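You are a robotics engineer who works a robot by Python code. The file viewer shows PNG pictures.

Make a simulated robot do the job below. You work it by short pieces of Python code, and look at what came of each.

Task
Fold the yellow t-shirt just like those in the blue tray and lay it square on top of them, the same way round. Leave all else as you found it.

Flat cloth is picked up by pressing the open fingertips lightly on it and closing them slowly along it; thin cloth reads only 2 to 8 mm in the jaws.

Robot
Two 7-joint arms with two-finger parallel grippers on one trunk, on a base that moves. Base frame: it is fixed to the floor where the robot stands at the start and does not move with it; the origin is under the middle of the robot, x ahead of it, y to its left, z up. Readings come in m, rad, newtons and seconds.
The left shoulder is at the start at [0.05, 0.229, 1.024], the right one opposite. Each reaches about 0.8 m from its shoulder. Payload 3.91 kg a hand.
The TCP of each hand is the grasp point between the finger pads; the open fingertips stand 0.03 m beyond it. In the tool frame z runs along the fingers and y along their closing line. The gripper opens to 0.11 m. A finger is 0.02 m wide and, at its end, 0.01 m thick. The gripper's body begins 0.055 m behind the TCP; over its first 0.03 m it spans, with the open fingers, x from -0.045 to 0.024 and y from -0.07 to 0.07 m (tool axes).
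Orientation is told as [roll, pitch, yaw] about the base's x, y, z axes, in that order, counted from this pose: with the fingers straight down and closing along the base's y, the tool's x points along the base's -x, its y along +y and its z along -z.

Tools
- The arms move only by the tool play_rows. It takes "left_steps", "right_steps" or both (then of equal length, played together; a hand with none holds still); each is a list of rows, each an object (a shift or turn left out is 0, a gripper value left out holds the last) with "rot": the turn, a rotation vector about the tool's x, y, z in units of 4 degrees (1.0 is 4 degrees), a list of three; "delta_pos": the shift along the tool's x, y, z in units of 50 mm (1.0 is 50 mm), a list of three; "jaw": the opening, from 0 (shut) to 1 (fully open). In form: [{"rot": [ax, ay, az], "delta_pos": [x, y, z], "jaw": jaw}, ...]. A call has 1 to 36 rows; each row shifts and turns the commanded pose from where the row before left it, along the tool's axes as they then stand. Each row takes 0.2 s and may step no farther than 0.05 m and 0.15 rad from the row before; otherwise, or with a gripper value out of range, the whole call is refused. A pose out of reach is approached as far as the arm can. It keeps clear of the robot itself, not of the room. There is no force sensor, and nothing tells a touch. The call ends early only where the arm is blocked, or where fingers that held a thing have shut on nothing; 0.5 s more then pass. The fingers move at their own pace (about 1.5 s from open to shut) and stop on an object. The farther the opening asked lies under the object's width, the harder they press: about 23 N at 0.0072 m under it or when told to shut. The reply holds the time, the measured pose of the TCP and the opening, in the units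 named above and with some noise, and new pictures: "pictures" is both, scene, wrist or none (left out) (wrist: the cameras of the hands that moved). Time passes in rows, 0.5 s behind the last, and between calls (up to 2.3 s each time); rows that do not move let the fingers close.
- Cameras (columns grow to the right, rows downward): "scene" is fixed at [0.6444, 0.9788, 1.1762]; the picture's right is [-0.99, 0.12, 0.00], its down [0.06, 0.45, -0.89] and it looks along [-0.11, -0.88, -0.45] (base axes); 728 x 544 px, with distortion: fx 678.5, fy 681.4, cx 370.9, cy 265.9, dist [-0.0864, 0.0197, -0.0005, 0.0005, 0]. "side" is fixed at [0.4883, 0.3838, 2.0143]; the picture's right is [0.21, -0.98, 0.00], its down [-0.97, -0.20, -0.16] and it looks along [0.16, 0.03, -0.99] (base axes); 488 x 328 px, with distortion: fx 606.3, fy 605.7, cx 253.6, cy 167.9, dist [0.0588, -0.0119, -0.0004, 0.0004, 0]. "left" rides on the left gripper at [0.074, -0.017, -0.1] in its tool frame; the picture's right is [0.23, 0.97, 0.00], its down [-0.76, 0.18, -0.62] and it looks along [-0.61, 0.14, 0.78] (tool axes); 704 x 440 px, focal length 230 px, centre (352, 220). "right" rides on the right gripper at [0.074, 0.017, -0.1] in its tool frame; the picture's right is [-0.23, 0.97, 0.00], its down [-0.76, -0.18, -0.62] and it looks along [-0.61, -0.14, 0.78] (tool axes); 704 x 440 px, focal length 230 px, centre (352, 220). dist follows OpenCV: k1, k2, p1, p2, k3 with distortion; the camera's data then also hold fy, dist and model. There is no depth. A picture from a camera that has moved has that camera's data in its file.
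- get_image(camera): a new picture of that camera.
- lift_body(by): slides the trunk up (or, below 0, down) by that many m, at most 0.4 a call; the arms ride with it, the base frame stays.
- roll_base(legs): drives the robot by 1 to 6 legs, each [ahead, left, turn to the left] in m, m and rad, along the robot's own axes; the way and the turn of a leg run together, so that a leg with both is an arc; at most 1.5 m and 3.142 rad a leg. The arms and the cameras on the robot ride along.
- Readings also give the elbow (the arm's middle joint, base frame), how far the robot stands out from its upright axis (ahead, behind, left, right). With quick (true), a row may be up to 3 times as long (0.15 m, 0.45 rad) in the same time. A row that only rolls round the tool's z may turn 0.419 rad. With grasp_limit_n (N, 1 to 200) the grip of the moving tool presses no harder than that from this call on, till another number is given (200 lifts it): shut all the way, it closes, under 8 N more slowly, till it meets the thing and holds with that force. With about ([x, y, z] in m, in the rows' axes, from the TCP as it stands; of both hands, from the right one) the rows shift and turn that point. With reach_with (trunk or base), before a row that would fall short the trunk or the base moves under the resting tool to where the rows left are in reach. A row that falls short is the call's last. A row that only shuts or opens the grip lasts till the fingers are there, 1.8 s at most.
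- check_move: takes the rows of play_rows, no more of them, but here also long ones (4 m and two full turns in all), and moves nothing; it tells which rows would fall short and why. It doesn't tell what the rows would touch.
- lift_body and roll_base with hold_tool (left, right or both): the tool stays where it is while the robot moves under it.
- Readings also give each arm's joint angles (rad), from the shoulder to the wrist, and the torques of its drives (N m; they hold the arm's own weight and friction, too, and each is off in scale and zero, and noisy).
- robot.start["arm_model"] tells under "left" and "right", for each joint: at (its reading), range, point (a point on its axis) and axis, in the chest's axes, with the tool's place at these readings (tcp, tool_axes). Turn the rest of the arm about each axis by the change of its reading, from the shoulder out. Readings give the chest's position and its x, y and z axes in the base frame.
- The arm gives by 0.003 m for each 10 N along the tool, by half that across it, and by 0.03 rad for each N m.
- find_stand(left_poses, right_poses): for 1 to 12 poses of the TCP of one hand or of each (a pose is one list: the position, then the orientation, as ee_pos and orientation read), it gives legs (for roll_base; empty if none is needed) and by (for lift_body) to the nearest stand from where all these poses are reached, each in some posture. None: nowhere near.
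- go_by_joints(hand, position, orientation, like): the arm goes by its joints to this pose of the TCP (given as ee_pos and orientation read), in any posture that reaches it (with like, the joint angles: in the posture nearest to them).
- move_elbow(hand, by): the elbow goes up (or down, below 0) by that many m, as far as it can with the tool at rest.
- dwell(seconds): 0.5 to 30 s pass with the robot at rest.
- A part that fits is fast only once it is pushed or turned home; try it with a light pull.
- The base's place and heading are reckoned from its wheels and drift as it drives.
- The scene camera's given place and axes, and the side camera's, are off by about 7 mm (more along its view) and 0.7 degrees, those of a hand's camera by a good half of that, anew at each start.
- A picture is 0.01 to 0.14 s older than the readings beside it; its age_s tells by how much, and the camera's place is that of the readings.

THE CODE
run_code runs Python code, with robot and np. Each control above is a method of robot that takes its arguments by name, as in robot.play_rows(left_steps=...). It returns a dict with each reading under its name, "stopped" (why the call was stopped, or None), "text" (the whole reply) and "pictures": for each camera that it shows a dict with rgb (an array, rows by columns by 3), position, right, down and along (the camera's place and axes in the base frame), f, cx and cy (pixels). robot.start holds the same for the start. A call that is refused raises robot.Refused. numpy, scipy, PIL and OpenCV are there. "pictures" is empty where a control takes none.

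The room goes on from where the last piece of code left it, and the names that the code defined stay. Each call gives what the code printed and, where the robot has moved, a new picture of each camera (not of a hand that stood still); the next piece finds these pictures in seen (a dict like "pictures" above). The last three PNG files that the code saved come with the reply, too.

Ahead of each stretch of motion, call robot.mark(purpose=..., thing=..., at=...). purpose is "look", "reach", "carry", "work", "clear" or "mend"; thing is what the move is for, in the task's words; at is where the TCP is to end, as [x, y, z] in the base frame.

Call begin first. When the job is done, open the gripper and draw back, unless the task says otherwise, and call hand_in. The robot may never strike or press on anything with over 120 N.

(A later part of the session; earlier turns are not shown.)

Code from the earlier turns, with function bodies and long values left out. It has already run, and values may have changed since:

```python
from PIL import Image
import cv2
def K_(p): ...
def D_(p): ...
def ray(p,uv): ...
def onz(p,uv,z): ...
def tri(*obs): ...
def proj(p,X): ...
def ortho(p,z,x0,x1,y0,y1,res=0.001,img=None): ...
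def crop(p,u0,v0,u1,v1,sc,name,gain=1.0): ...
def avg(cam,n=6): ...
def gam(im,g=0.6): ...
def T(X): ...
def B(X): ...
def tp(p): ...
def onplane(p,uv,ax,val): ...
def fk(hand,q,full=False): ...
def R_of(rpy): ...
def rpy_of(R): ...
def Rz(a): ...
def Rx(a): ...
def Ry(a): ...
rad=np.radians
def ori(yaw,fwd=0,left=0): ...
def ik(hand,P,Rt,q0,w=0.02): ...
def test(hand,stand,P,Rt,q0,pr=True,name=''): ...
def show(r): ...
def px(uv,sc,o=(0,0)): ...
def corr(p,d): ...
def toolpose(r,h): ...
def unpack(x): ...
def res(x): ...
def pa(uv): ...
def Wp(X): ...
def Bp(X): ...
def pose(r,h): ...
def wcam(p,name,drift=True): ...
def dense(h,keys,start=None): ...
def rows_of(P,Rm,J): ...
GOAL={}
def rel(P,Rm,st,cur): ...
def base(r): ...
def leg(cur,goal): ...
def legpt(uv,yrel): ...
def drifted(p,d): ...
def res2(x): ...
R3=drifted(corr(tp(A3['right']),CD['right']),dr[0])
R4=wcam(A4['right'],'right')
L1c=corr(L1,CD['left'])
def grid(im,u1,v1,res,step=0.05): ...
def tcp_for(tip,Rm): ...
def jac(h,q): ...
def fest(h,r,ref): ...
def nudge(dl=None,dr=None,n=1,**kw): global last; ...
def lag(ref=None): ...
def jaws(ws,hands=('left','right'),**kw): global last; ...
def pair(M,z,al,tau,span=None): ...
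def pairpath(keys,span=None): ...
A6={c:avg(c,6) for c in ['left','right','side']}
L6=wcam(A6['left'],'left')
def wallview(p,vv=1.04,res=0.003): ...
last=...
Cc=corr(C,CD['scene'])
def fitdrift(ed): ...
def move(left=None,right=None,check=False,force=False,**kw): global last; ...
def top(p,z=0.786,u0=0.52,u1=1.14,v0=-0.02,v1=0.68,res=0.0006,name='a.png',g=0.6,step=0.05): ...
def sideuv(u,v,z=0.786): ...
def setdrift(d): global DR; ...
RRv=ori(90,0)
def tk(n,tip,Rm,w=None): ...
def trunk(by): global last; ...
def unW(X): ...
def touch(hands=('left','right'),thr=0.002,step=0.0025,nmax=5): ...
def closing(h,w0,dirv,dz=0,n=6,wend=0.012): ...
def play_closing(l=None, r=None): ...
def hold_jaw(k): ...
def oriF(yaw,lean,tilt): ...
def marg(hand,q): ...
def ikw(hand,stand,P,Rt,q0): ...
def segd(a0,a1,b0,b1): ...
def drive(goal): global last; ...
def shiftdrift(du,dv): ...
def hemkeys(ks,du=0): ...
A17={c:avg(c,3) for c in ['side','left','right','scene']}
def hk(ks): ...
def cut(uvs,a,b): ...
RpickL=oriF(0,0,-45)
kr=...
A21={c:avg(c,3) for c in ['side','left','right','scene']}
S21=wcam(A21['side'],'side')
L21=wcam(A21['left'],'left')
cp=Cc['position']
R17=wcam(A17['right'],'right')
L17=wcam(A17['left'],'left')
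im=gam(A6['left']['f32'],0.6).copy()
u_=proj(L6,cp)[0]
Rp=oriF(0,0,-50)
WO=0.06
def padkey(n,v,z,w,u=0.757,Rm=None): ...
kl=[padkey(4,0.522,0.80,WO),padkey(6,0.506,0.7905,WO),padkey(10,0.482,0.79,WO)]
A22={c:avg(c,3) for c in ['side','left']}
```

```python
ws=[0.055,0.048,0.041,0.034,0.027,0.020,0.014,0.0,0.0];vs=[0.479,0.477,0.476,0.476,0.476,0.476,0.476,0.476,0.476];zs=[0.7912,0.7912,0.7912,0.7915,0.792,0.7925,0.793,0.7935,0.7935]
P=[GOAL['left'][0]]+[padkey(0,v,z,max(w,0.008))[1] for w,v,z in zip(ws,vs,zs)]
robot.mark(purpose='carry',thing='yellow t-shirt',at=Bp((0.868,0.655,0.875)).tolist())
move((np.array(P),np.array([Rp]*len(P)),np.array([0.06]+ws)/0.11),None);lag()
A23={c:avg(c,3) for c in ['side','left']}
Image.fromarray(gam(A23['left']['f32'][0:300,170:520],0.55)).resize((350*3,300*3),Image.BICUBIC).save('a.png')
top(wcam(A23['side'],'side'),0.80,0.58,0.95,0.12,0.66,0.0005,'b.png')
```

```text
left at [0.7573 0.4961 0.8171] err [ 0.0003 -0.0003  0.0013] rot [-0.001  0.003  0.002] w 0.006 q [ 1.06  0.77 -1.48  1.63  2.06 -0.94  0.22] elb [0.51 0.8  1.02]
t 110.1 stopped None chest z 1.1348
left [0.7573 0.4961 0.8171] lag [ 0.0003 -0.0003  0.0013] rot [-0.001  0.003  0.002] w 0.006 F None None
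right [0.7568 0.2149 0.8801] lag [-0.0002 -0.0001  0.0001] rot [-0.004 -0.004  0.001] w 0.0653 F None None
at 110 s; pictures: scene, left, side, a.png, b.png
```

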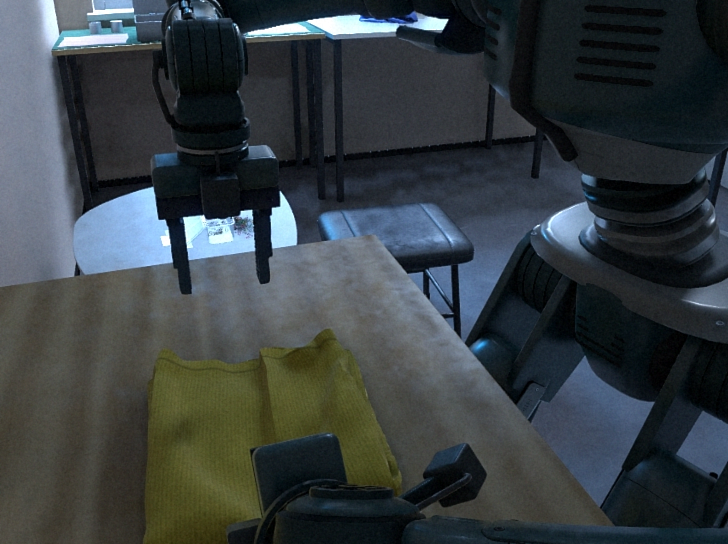

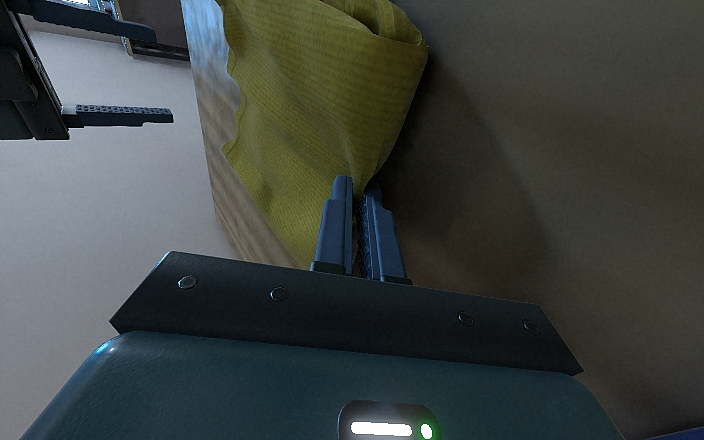

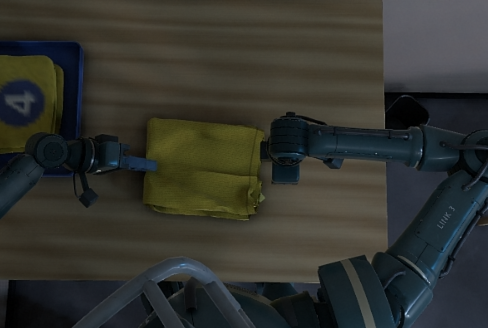

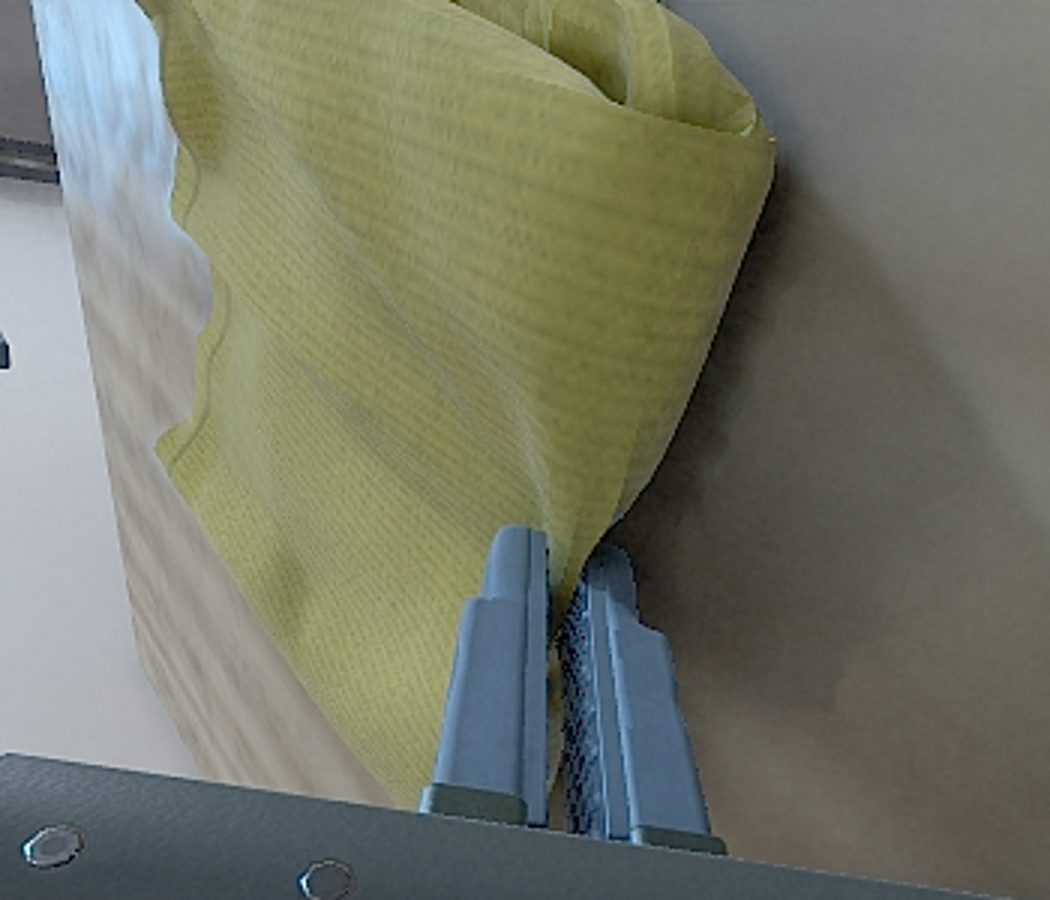

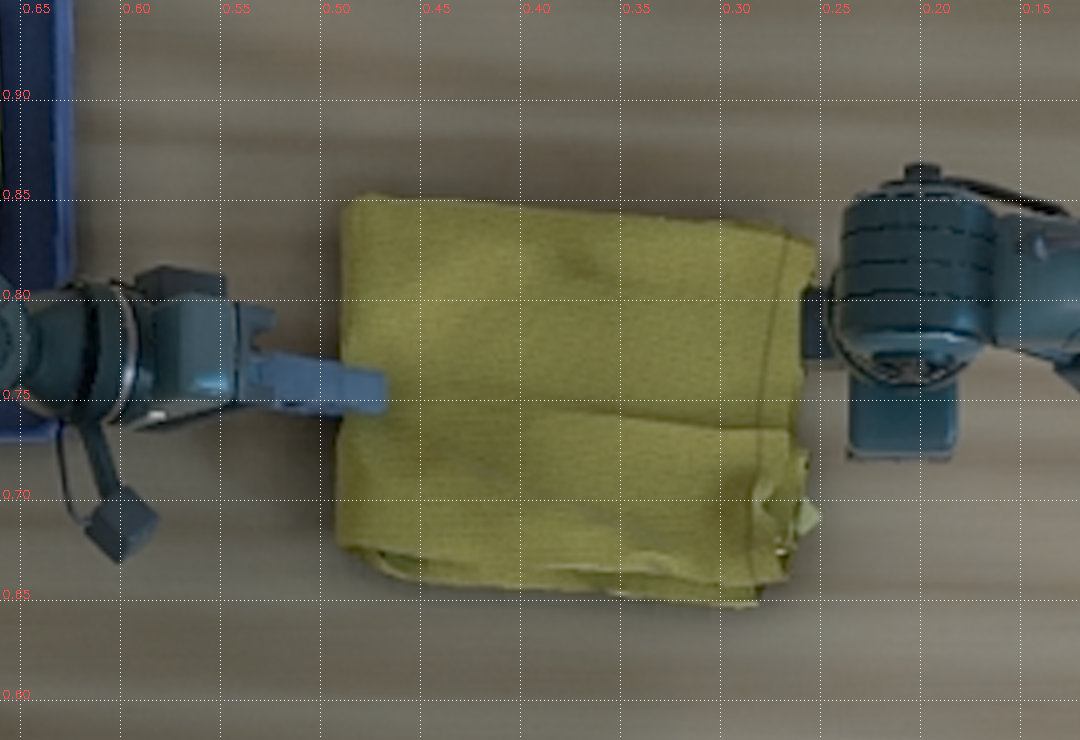

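```python
up=[(2,0.757,0.474,0.812,-50),(6,0.765,0.478,0.885,-36),(11,0.79,0.495,0.99,-12),(15,0.825,0.53,1.065,8),(19,0.855,0.585,1.10,26)]
on=[(24,0.868,0.76,1.105,42),(28,0.868,0.90,1.10,50),(32,0.868,0.80,0.98,52),(36,0.868,0.68,0.865,55)]
mk=lambda ks:[tk(n,(u,v,z),oriF(0,0,t)) for n,u,v,z,t in ks]
move(mk(up+on),None,check=True)
move(mk(up),None)
A24={c:avg(c,3) for c in ['side','left','right','scene']}
Image.fromarray(gam(A24['scene']['f32'],0.6)).resize((1092,816),Image.BICUBIC).save('a.png')
Image.fromarray(gam(A24['left']['f32'],0.6)).resize((1408,880),Image.BICUBIC).save('b.png')
```

```text
Traceback (most recent call last):
  File "code58", line 5, in <module>
    move(mk(up+on),None,check=True)
    ~~~~^^^^^^^^^^^^^^^^^^^^^^^^^^^
  File "code32", line 6, in move
    if k is not None: D[h]=dense(h,k,GOAL[h]) if isinstance(k,list) else k;a[h+'_steps']=rows_of(*D[h])
                                                                                         ~~~~~~~^^^^^^^
  File "code14", line 29, in rows_of
    assert np.linalg.norm(dp)<=0.0499 and np.linalg.norm(rv)<=0.1499,(i,np.linalg.norm(dp),np.linalg.norm(rv))
           ^^^^^^^^^^^^^^^^^^^^^^^^^^^^^^^^^^^^^^^^^^^^^^^^^^^^^^^^^
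AssertionError: (31, np.float64(0.050635975747836424), np.float64(0.008726646259971698))
at 110 s; pictures: none, as the robot has not moved
```

```python
on=[(24,0.868,0.76,1.105,42),(28,0.868,0.90,1.10,50),(32,0.868,0.81,1.0,52),(36,0.868,0.71,0.895,55)]
move(mk(up+on),None,check=True)
move(mk(up),None)
A24={c:avg(c,3) for c in ['side','left','right','scene']}
Image.fromarray(gam(A24['scene']['f32'],0.6)).resize((1092,816),Image.BICUBIC).save('a.png')
Image.fromarray(gam(A24['left']['f32'],0.6)).resize((1408,880),Image.BICUBIC).save('b.png')
```

```text
CHECK: every row is in reach
left at [0.855  0.5726 1.1276] err [0.     0.0007 0.0006] rot [-0.005 -0.     0.002] w 0.0046 q [ 2.15  0.2  -1.96  1.25  1.82 -1.81  0.62] elb [0.61 0.66 1.3 ]
t 114.6 stopped None chest z 1.1333
at 116 s; pictures: scene, left, side, a.png, b.png
```

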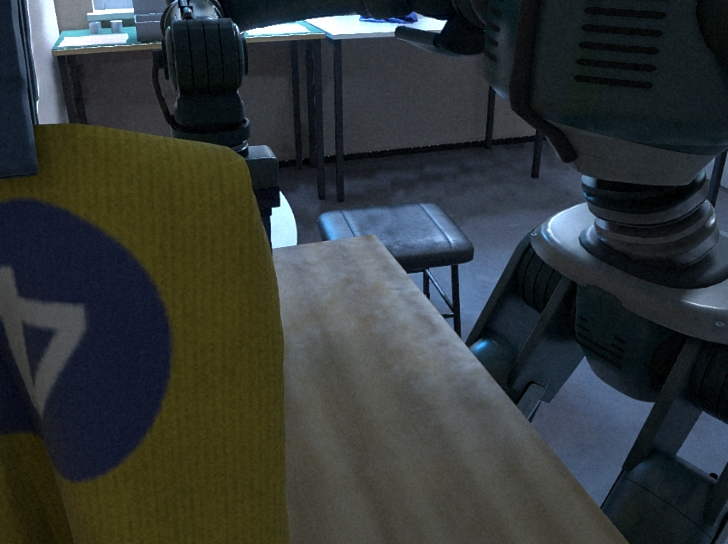

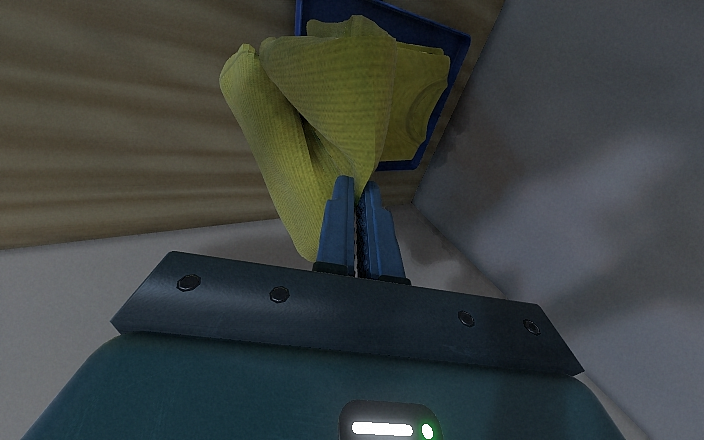

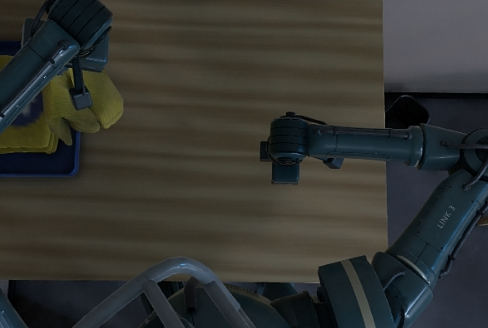

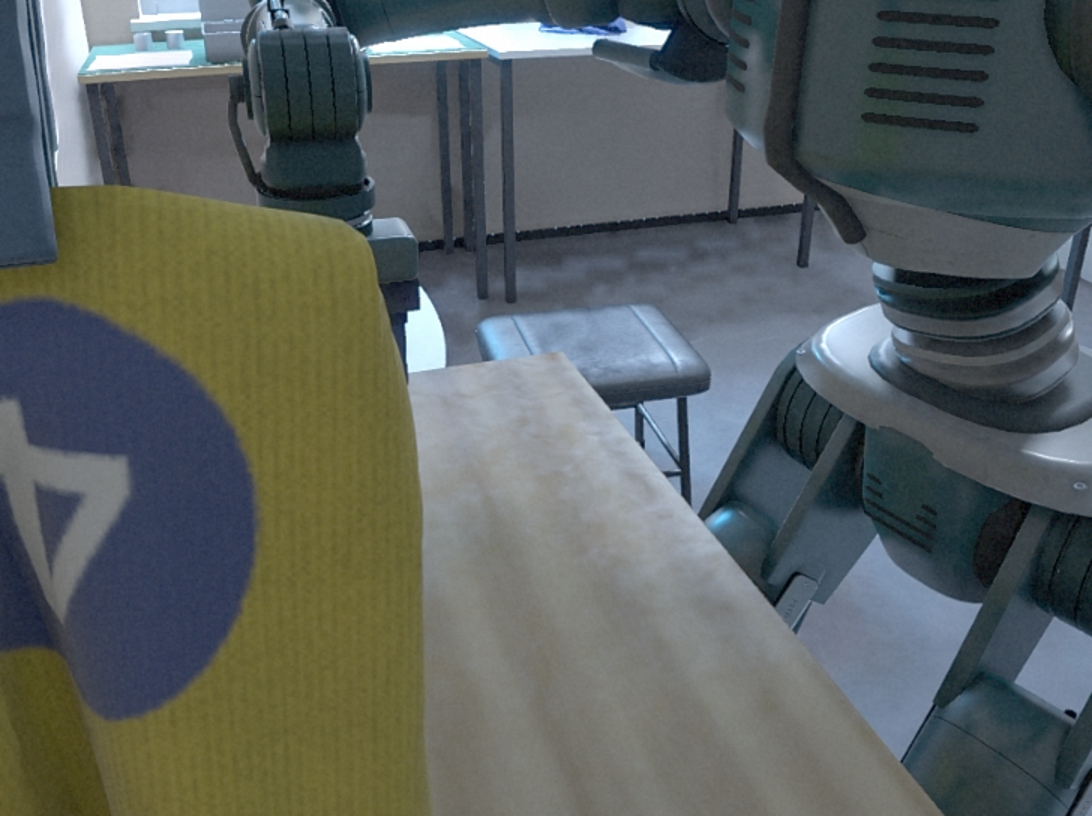

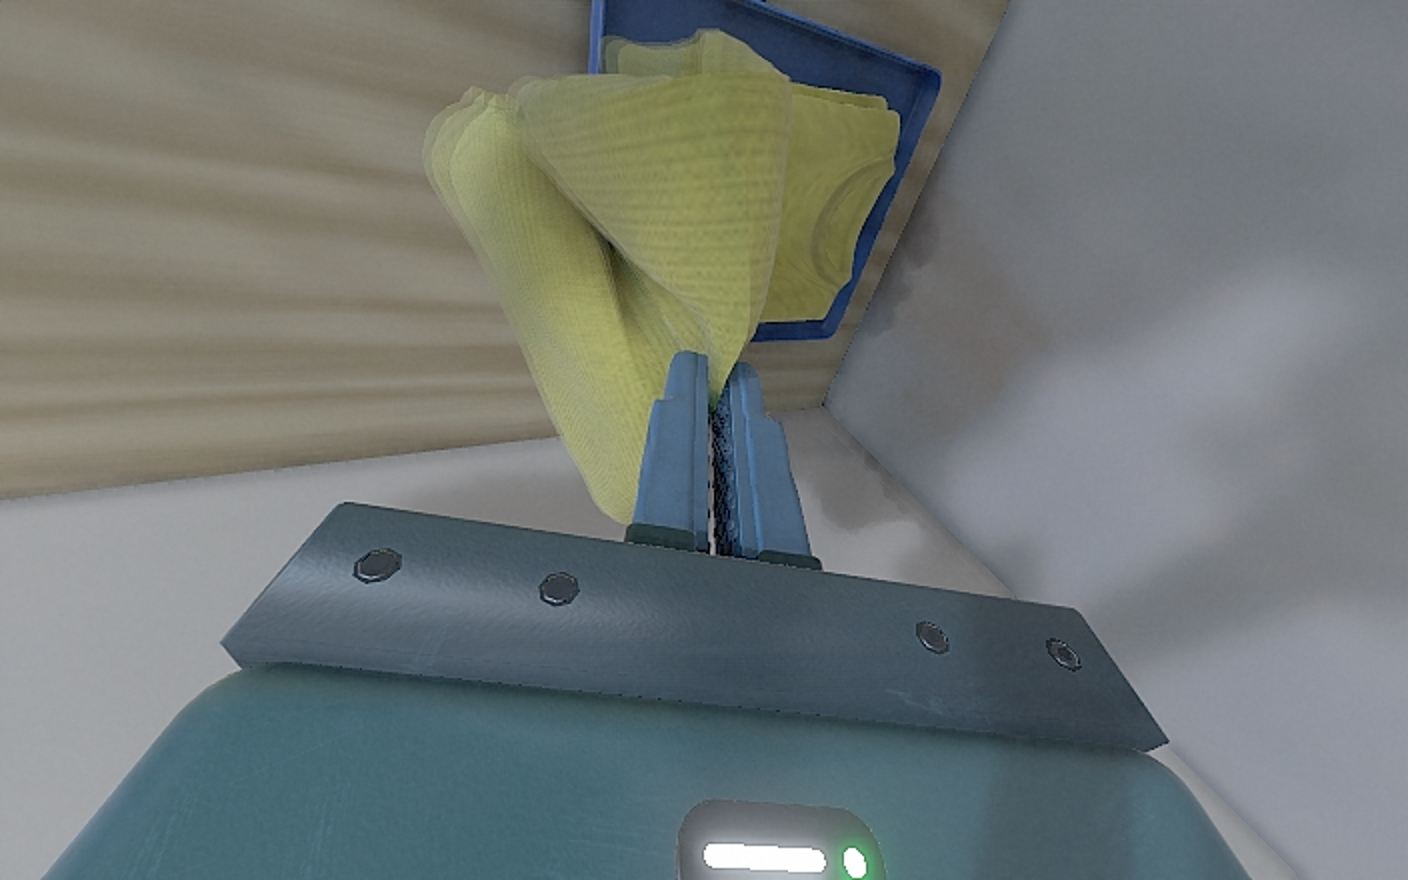

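```python
for i in range(6): robot.get_image(camera='side')
A25={c:avg(c,2) for c in ['side','left','right','scene']}
Image.fromarray(gam(A25['side']['f32'][20:180,0:160],0.5)).resize((160*6,160*6),Image.BICUBIC).save('a.png')
Image.fromarray(gam(A25['left']['f32'][0:290,180:480],0.55)).resize((300*4,290*4),Image.BICUBIC).save('b.png')
Image.fromarray(np.hstack([gam(A25['right']['f32'],0.6),gam(A25['scene']['f32'][52:492],0.6)])).save('c.png')
```

```text
at 118 s; pictures: a.png, b.png, c.png
```

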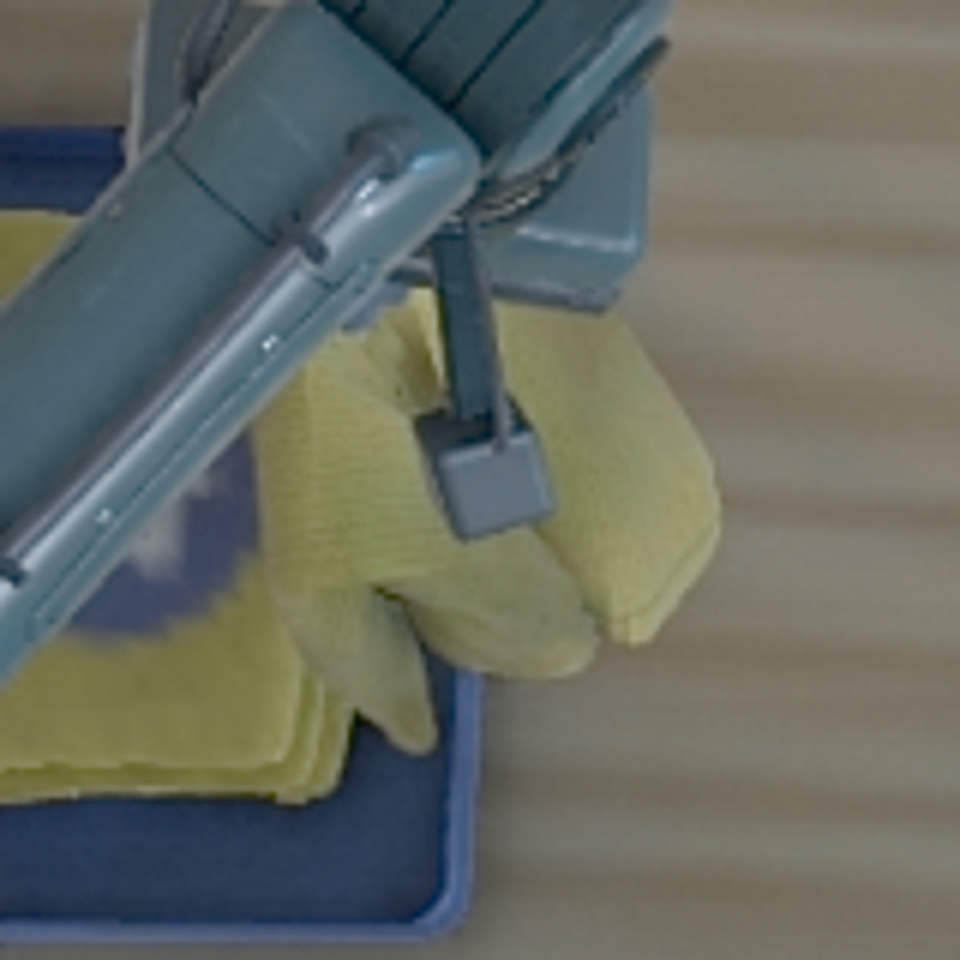

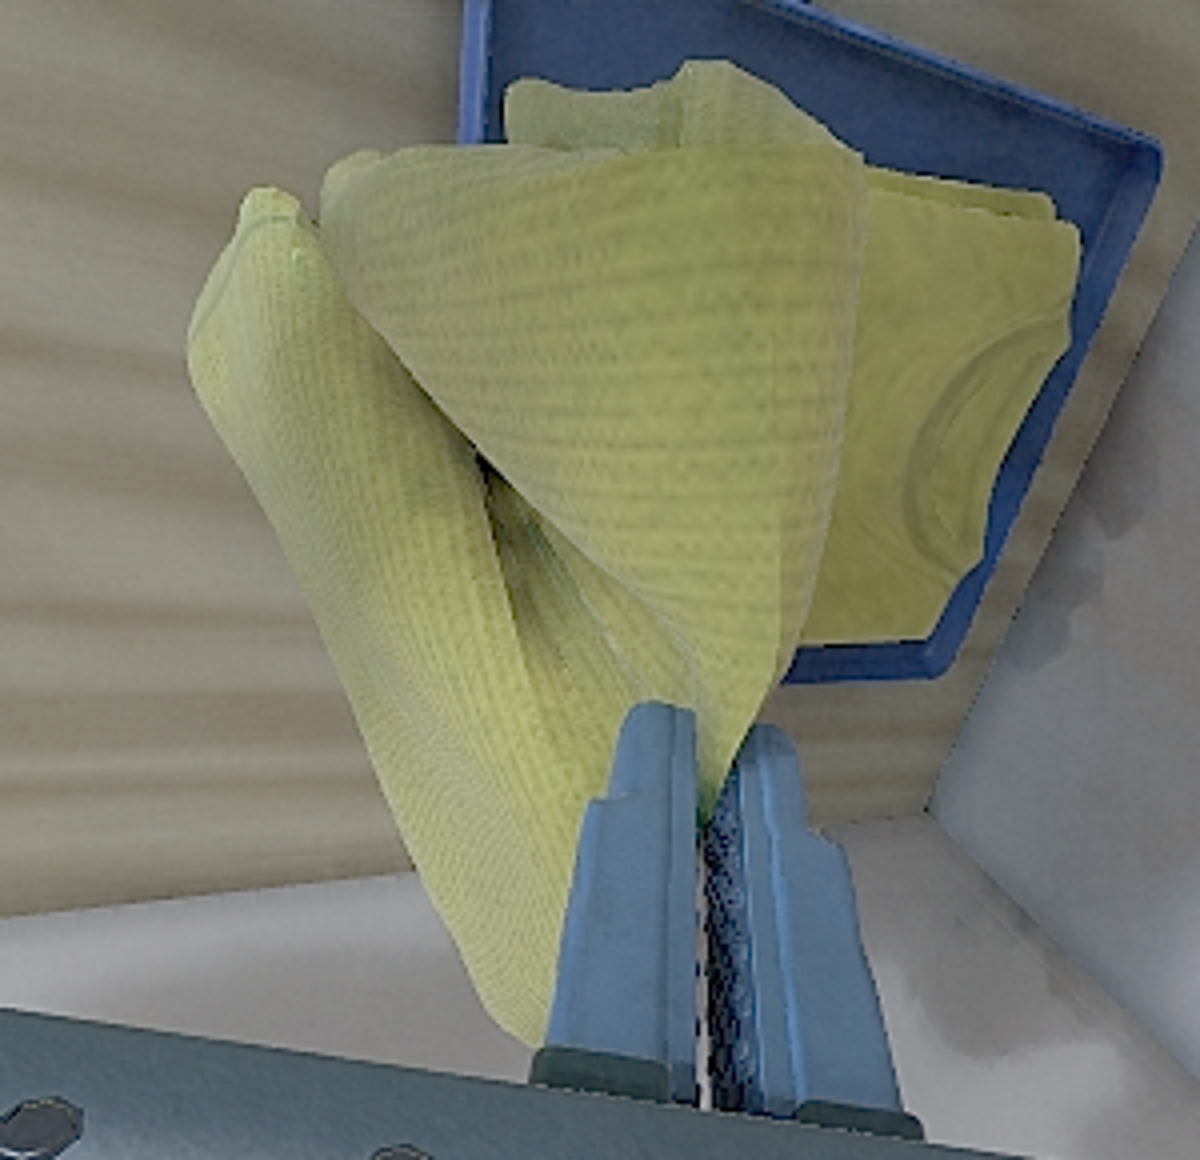

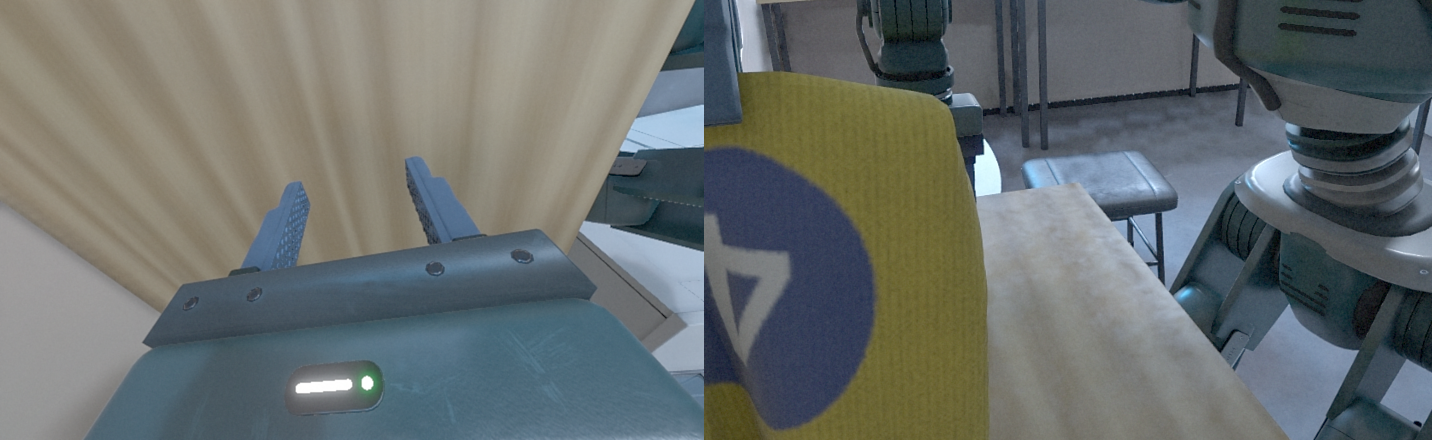

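```python
S25=wcam(A25['side'],'side');L25=wcam(A25['left'],'left');C25=wcam(A25['scene'],'scene')
l=lambda uv:px(uv,4,(180,0));sd=lambda uv:px(uv,6,(0,20))
print('tip',GOAL['left'][0]+0.03*GOAL['left'][1][:,2],'cam',L25['position'])
for n,a,b in [('wing bottom',(265,188),(635,642)),('wing side',(190,340),(720,505)),('hem near',(340,162),(590,660)),('shoulder near',(515,82),(425,752)),('fold near corner',(862,155),(280,595))]:
    print(n,tri((L25,l(a)),(S25,sd(b))))
print('fold near corner',tri((L25,l((862,155))),(C25,(243,155))))
for z in (1.11,1.09,1.07,1.05,1.03): print(z,onz(L25,l((520,1040)),z),onz(L25,l((400,840)),z))
print([onplane(C25,uv,1,0.59) for uv in[(36,125),(150,135),(243,155),(280,330),(288,540),(20,200),(170,350),(75,480),(40,430)]])
```

```text
tip [0.855 0.585 1.1  ] cam [0.7822 0.5126 1.2041]
wing bottom (array([0.8102, 0.5487, 0.8965]), [0.0003, 0.0003])
wing side (array([0.8535, 0.5279, 0.8859]), [0.0036, 0.0036])
hem near (array([0.8021, 0.5634, 0.9012]), [0.0025, 0.0025])
shoulder near (array([0.7751, 0.6117, 0.8932]), [0.0005, 0.0005])
fold near corner (array([0.7766, 0.5919, 1.0884]), [0.0005, 0.0005])
fold near corner (array([0.7787, 0.5858, 1.0963]), [0.002, 0.002])
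1.11 [0.8997 0.5574 1.11  ] [0.8557 0.5362 1.11  ]
1.09 [0.9247 0.5669 1.09  ] [0.8713 0.5413 1.09  ]
1.07 [0.9497 0.5764 1.07  ] [0.887  0.5463 1.07  ]
1.05 [0.9747 0.5859 1.05  ] [0.9026 0.5513 1.05  ]
1.03 [0.9997 0.5954 1.03  ] [0.9183 0.5564 1.03  ]
[array([0.8451, 0.59  , 1.1139]), array([0.8112, 0.59  , 1.1073]), array([0.7813, 0.59  , 1.0975]), array([0.7723, 0.59  , 1.0252]), array([0.7754, 0.59  , 0.9072]), array([0.8546, 0.59  , 1.0902]), array([0.8149, 0.59  , 1.0245]), array([0.8599, 0.59  , 0.9709]), array([0.8673, 0.59  , 0.9986])]
at 118 s; pictures: none, as the robot has not moved
```

```python
def oriB(h,beta,lean,tilt): return Rz(rad(beta-90))@oriF(0 if h=='left' else 180,lean,tilt)
def two(c,beta,half,tilt,leanL,leanR):
    e=Rz(rad(beta-90))@np.array([1.,0,0]);RL_=oriB('left',beta,leanL,tilt);RR_=oriB('right',beta,leanR,tilt)
    return (tcp_for(np.array(c)-half*e,RL_),RL_),(tcp_for(np.array(c)+half*e,RR_),RR_)
def trial(st,poses,q0=None):
    qL,qR=q0 or (np.array([1.5,0,-1.7,1.6,1.4,-1.5,1.5]),np.array([1.2,0.7,-1.5,1.9,1.2,-1.2,-1.7]));out=[]
    for a,b_ in poses:
        qL,e1_,PL=ikw('left',st,*a,qL);qR,e2_,PR=ikw('right',st,*b_,qR)
        out.append('%.3f/%.3f m%.2f/%.2f q4 %.2f/%.2f d%.2f elL %s'%(e1_,e2_,marg('left',qL),marg('right',qR),qL[3],qR[3],segd(PL[3],PL[5],PR[3],PR[5]),PL[3].round(2)))
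    return out
b=base(last);st=(*b,1.134)
for uc,vc,beta in [(0.78,0.34,90),(0.80,0.345,75),(0.80,0.35,60),(0.83,0.36,55)]:
    ax=np.array([np.cos(rad(beta)),np.sin(rad(beta)),0]);c=np.array([uc,vc,0.80])
    print(uc,vc,beta)
    for o in trial(st,[two(c+0.19*ax,beta,0.06,10,10,3),two(c+0.01*ax,beta,0.065,42,8,0),two(c+0.1*ax+[0,0,0.25],beta,0.065,42,8,0)]): print('   ',o)
for st in [(0.37,0.30,42,1.134),(0.37,0.31,50,1.134),(0.385,0.32,45,1.134)]:
  for lean in (4,12):
    print(st,lean)
    for o in trial(st,[two((0.867,0.90,1.10),90,0.065,72,lean+4,lean-4),two((0.867,0.80,0.98),90,0.065,65,lean+4,lean-4),two((0.867,0.68,0.86),90,0.065,55,lean+4,lean-4)]): print('   ',o)
```

```text
0.78 0.34 90
    0.000/0.000 m0.42/0.41 q4 2.09/1.18 d0.14 elL [0.59 0.76 1.11]
    0.000/0.000 m0.01/0.70 q4 1.37/1.81 d0.15 elL [0.66 0.49 1.06]
    0.000/0.000 m0.01/0.72 q4 1.79/1.80 d0.16 elL [0.64 0.58 1.29]
0.8 0.345 75
    0.000/0.000 m0.65/0.40 q4 1.86/0.96 d0.15 elL [0.6  0.76 1.11]
    0.000/0.000 m0.09/0.63 q4 1.54/1.89 d0.16 elL [0.67 0.51 1.08]
    0.000/0.000 m0.01/0.72 q4 1.83/1.79 d0.16 elL [0.64 0.62 1.26]
0.8 0.35 60
    0.000/0.000 m0.69/0.42 q4 1.67/0.89 d0.15 elL [0.61 0.75 1.11]
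    0.000/0.000 m0.21/0.49 q4 1.74/2.02 d0.16 elL [0.68 0.55 1.09]
    0.000/0.000 m0.10/0.64 q4 1.91/1.87 d0.16 elL [0.64 0.65 1.25]
0.83 0.36 55
    0.000/0.000 m0.75/0.30 q4 1.45/0.55 d0.15 elL [0.62 0.73 1.1 ]
    0.000/0.000 m0.27/0.56 q4 1.73/1.95 d0.16 elL [0.67 0.58 1.08]
    0.000/0.000 m0.17/0.69 q4 1.83/1.77 d0.16 elL [0.64 0.66 1.24]
(0.37, 0.3, 42, 1.134) 4
    0.000/0.034 m0.38/0.10 q4 1.02/0.13 d0.13 elL [0.48 0.69 1.23]
    0.000/0.000 m0.34/0.61 q4 1.17/0.80 d0.15 elL [0.5  0.68 1.19]
    0.000/0.000 m0.16/0.96 q4 1.12/1.22 d0.15 elL [0.53 0.64 1.11]
(0.37, 0.3, 42, 1.134) 12
    0.000/0.020 m0.37/0.10 q4 1.20/0.14 d0.13 elL [0.45 0.71 1.25]
    0.000/0.000 m0.42/0.65 q4 1.34/0.96 d0.16 elL [0.49 0.7  1.2 ]
    0.000/0.000 m0.25/0.98 q4 1.29/1.34 d0.16 elL [0.52 0.66 1.12]
(0.37, 0.31, 50, 1.134) 4
    0.000/0.000 m0.19/0.38 q4 0.77/0.42 d0.14 elL [0.48 0.67 1.21]
    0.000/0.000 m0.13/0.92 q4 0.97/1.12 d0.16 elL [0.49 0.66 1.17]
    0.000/0.000 m0.01/1.08 q4 0.92/1.43 d0.16 elL [0.51 0.62 1.07]
(0.37, 0.31, 50, 1.134) 12
    0.000/0.000 m0.31/0.58 q4 1.00/0.67 d0.15 elL [0.45 0.69 1.23]
    0.000/0.000 m0.23/0.95 q4 1.17/1.24 d0.16 elL [0.47 0.68 1.18]
    0.000/0.000 m0.07/0.98 q4 1.13/1.54 d0.16 elL [0.5  0.64 1.11]
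(0.385, 0.32, 45, 1.134) 4
    0.000/0.001 m0.38/0.29 q4 1.09/0.33 d0.14 elL [0.48 0.71 1.24]
    0.000/0.000 m0.28/0.81 q4 1.22/1.10 d0.16 elL [0.51 0.69 1.19]
    0.000/0.000 m0.10/1.09 q4 1.15/1.42 d0.16 elL [0.54 0.65 1.11]
(0.385, 0.32, 45, 1.134) 12
    0.000/0.000 m0.39/0.46 q4 1.26/0.62 d0.15 elL [0.46 0.72 1.26]
    0.000/0.000 m0.37/0.83 q4 1.38/1.22 d0.16 elL [0.49 0.71 1.2 ]
    0.000/0.000 m0.18/0.98 q4 1.32/1.53 d0.16 elL [0.53 0.67 1.12]
at 118 s; pictures: none, as the robot has not moved
```

```python
BE=62;ax=np.array([np.cos(rad(BE)),np.sin(rad(BE)),0]);ex=np.array([np.sin(rad(BE)),-np.cos(rad(BE)),0]);c0=np.array([0.80,0.33,0])
def lk(n,s_,z,t,beta=BE,w=None): return tk(n,c0+s_*ax+[0,0,z],oriB('left',beta,0,t),w)
kl=[lk(7,0.25,1.065,30),lk(10,0.245,1.025,32),lk(13,0.215,0.99,35),lk(18,0.14,0.925,39),lk(23,0.06,0.85,43),lk(27,0.015,0.808,45)]
kr=[tk(12,(0.92,0.17,0.89),oriB('right',BE,3,10),0.04),tk(27,(0.92,0.17,0.89),oriB('right',BE,3,10),0.04)]
robot.mark(purpose='mend',thing='yellow t-shirt',at=Bp(kl[-1][1]).tolist())
move(kl,kr)
A26={c:avg(c,3) for c in ['side','left','right','scene']}
top(wcam(A26['side'],'side'),0.80,0.64,1.08,0.12,0.70,0.0005)
```

```text
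left at [0.7965 0.3247 0.8299] err [-0.0006  0.0001  0.0007] rot [-0.002 -0.002 -0.001] w 0.0043 q [ 1.31 -0.41 -1.91  1.18  0.94 -1.89  0.89] elb [0.66 0.48 1.06]
right at [0.9161 0.1659 0.9202] err [-0.0001 -0.0002  0.0007] rot [ 0.002 -0.001 -0.   ] w 0.0404 q [ 1.35  1.06 -1.38  1.82  1.43 -1.42 -1.63] elb [ 0.72 -0.1   1.1 ]
t 123.4 stopped None chest z 1.1341
at 124 s; pictures: scene, right, left, side, a.png
```

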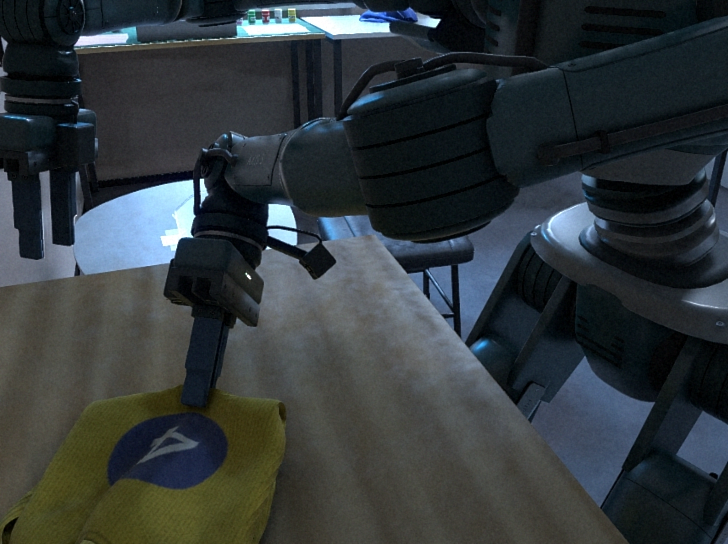

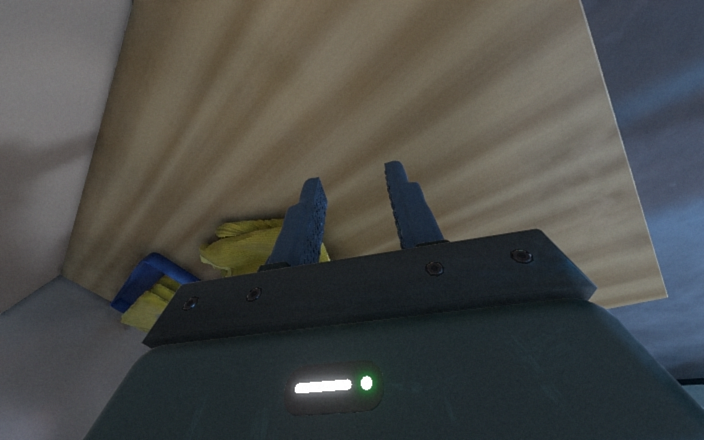

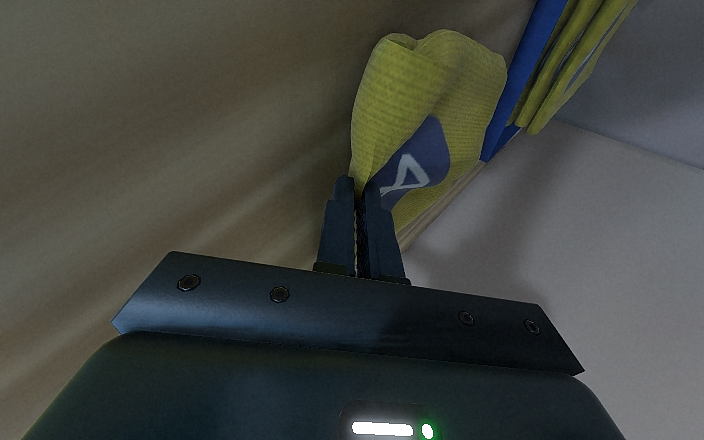

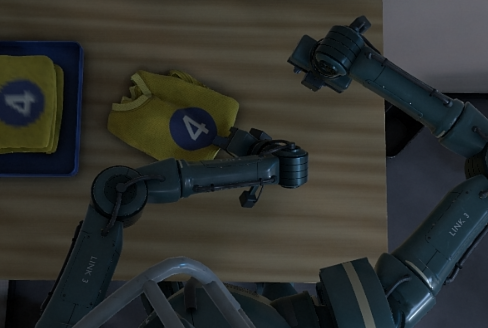

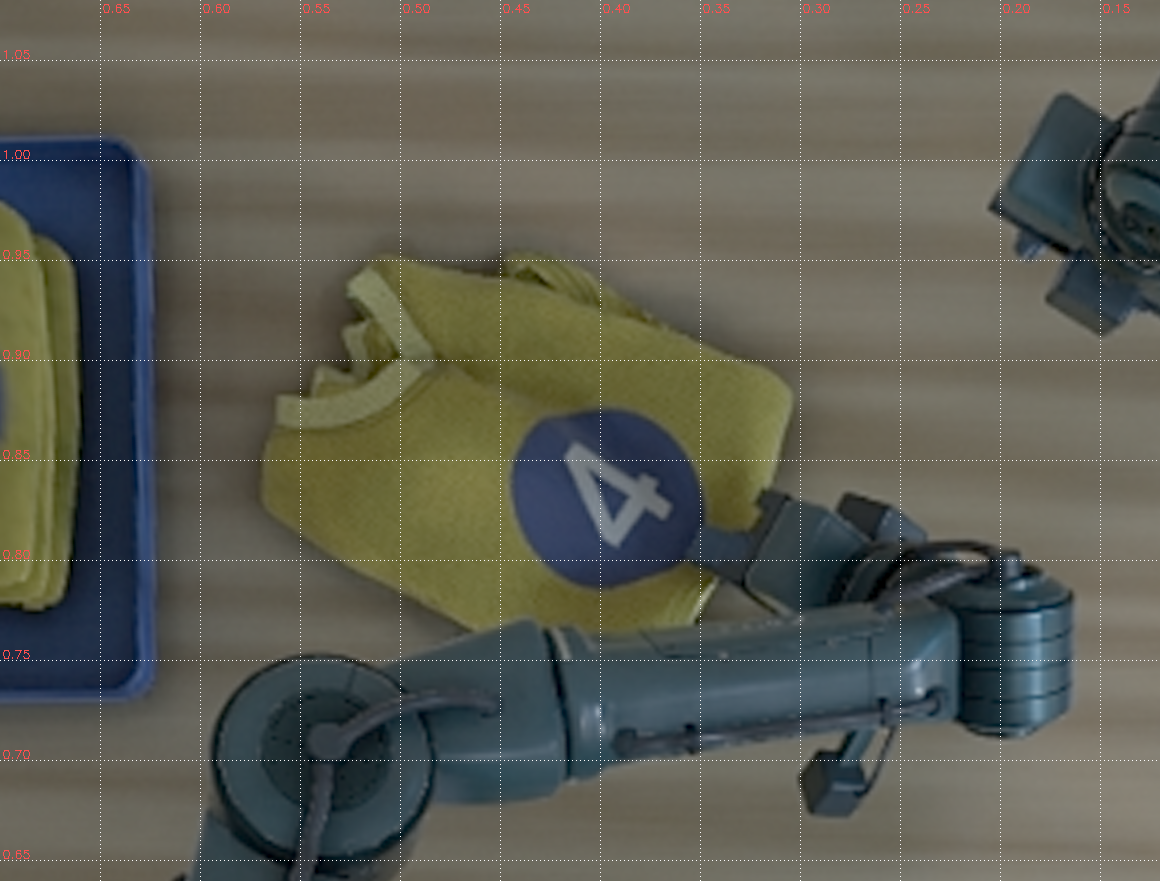

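```python
kl=[lk(2,0.015,0.811,42,w=0.024),lk(6,-0.012,0.825,24,w=0.028),lk(9,-0.012,0.865,14,w=0.035),tk(14,(0.70,0.40,0.90),oriB('left',BE,8,12),0.04)]
D=dense('left',kl,GOAL['left']);D[2][1]=0.016/0.11
move(D,None)
A27={c:avg(c,4) for c in ['side','left','right','scene']}
top(wcam(A27['side'],'side'),0.80,0.66,1.02,0.24,0.64,0.0004,step=0.02)
Image.fromarray(gam(A27['left']['f32'][0:300,150:600],0.55)).resize((450*3,300*3),Image.BICUBIC).save('b.png')
Image.fromarray(gam(A27['right']['f32'][190:300,180:360],0.6)).resize((180*6,110*6),Image.BICUBIC).save('c.png')
```

```text
left at [0.6937 0.3966 0.9296] err [0.0003 0.0001 0.0005] rot [0.001 0.    0.003] w 0.0384 q [ 1.51  0.22 -1.59  2.12  1.29 -1.7   1.12] elb [0.65 0.67 1.11]
t 130.3 stopped None chest z 1.1338
at 130 s; pictures: scene, left, side, a.png, b.png, c.png
```

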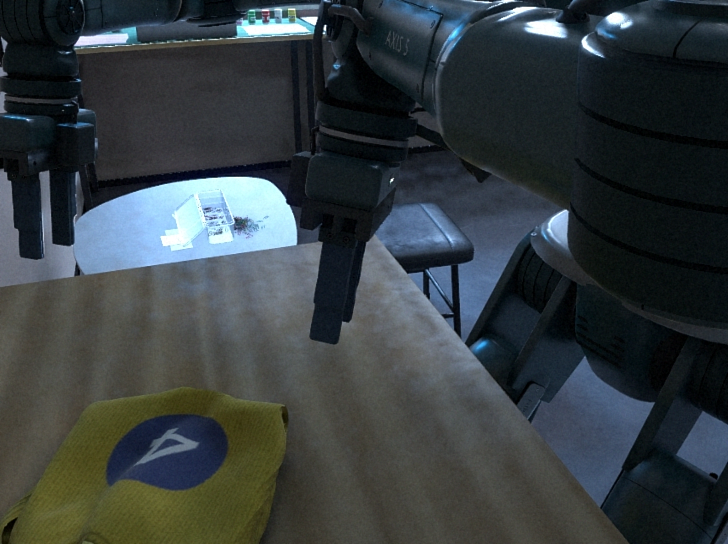

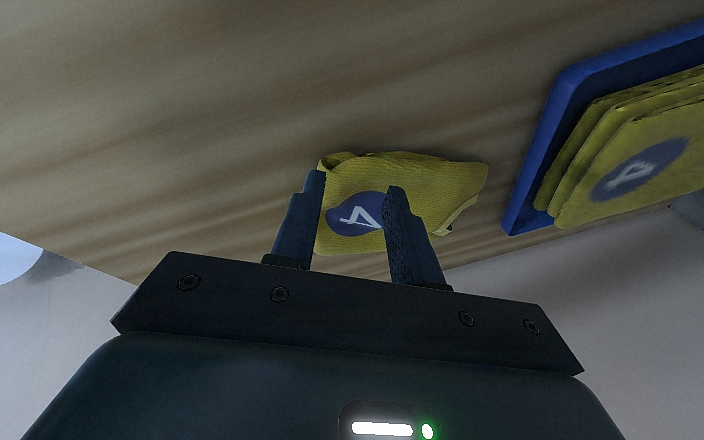

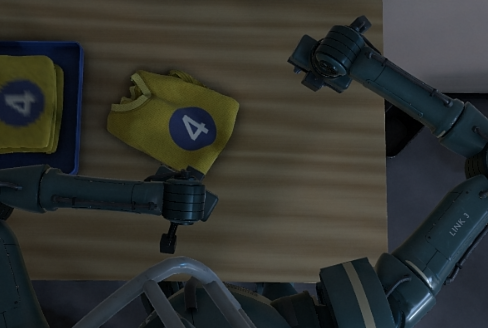

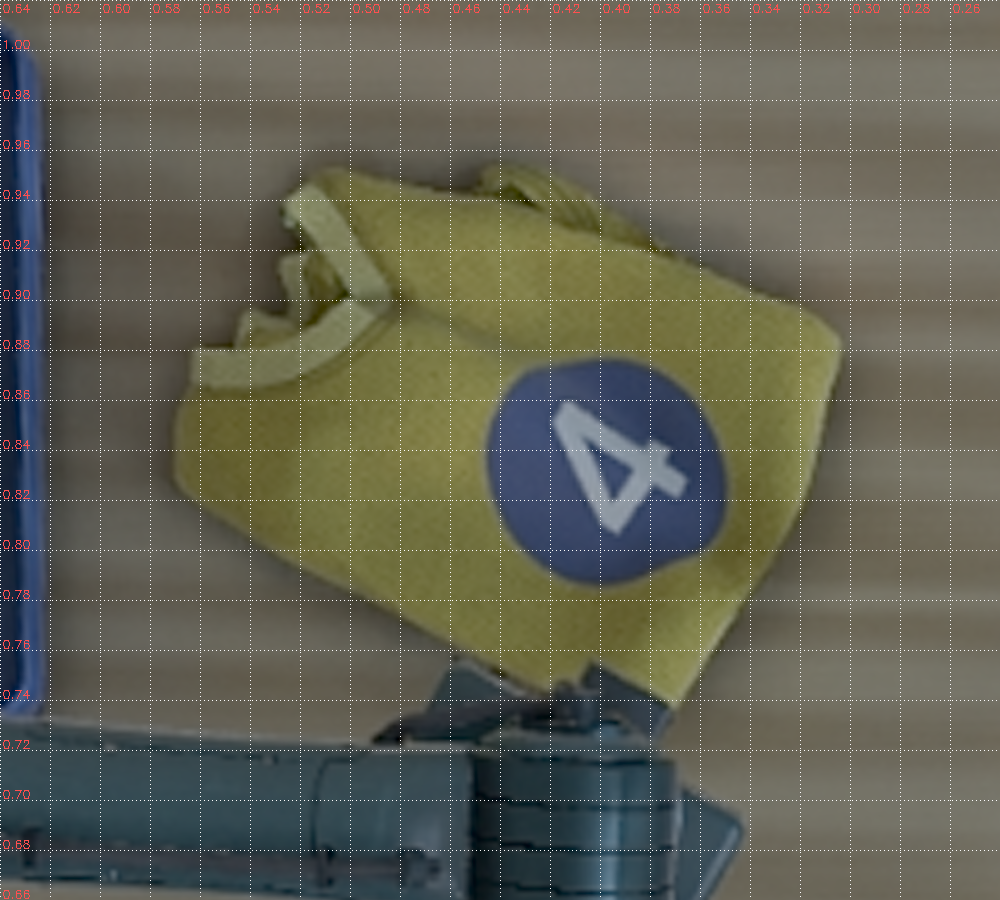

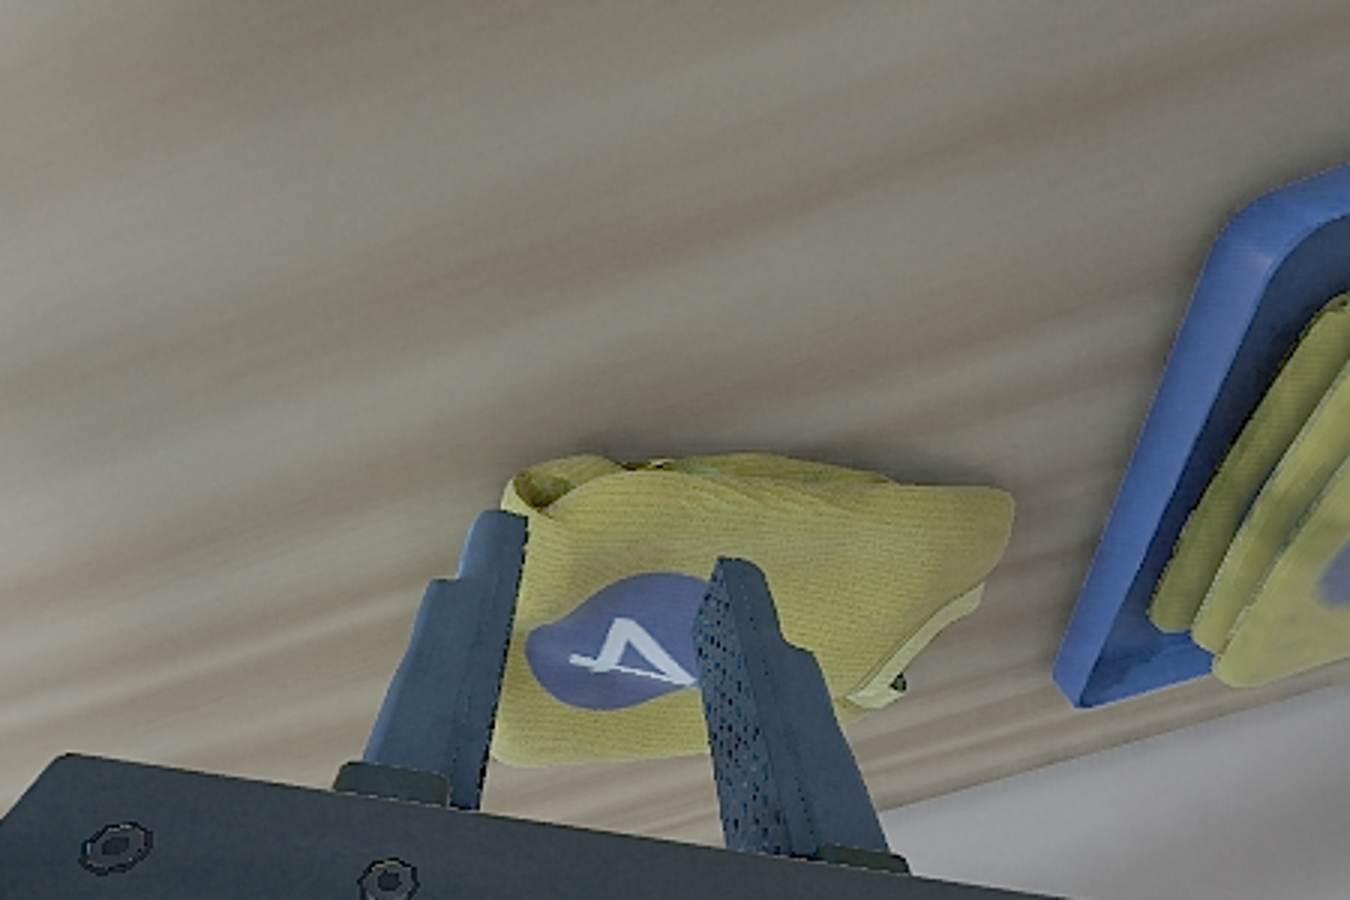

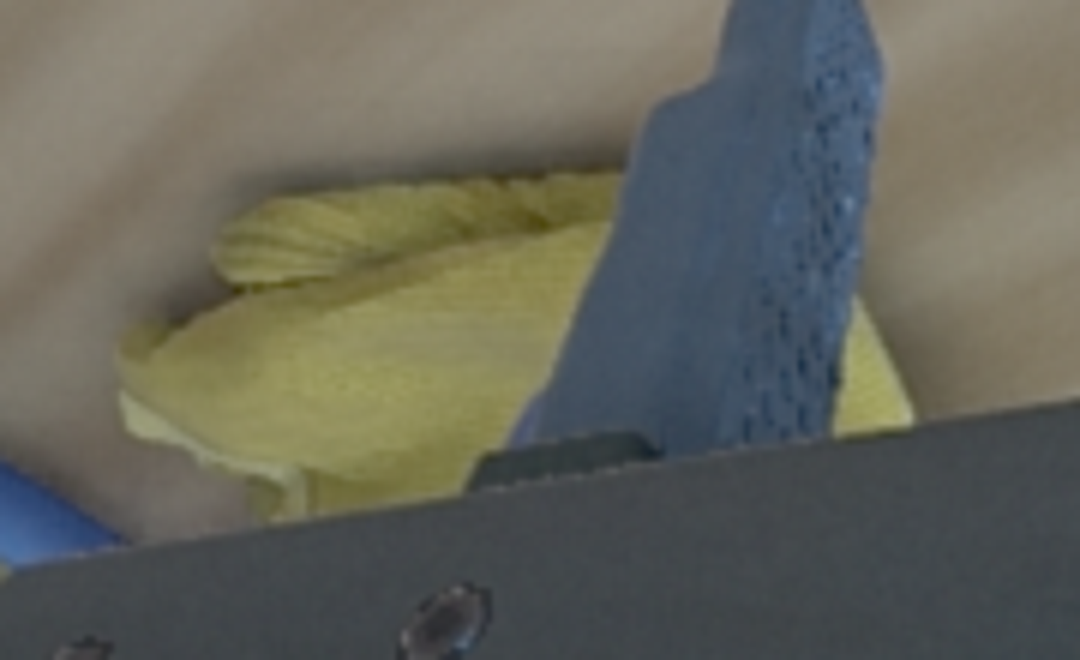

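```python
FP={'left':np.array([0.752,0.359,0]),'right':np.array([0.862,0.309,0])};FB={'left':58,'right':74.5}
FR={'left':oriB('left',58,8,45),'right':oriB('right',74.5,-4,45)};FZ={'left':0.793,'right':0.790}
def fk_(h,n,s_,dz,w,wj=None):
    a=np.array([np.cos(rad(FB[h])),np.sin(rad(FB[h])),0]);Rm=FR[h];dn=Rm[:,1]*-np.sign(Rm[2,1])
    return tk(n,FP[h]+s_*a+[0,0,FZ[h]+dz]-w/2*dn,Rm,w if wj is None else wj)
kl=[fk_('left',8,-0.03,0.035,0.06),fk_('left',12,-0.018,0.003,0.06)];kr=[fk_('right',8,-0.035,0.035,0.06),fk_('right',12,-0.018,0.003,0.06)]
more=lambda h:[fk_(h,16,0.012,0,0.06),fk_(h,22,0.013,0.002,0.008,0.0)]
move(kl+more('left'),kr+more('right'),check=True)
```

```text
CHECK: every row is in reach
at 130 s; pictures: scene, side
```

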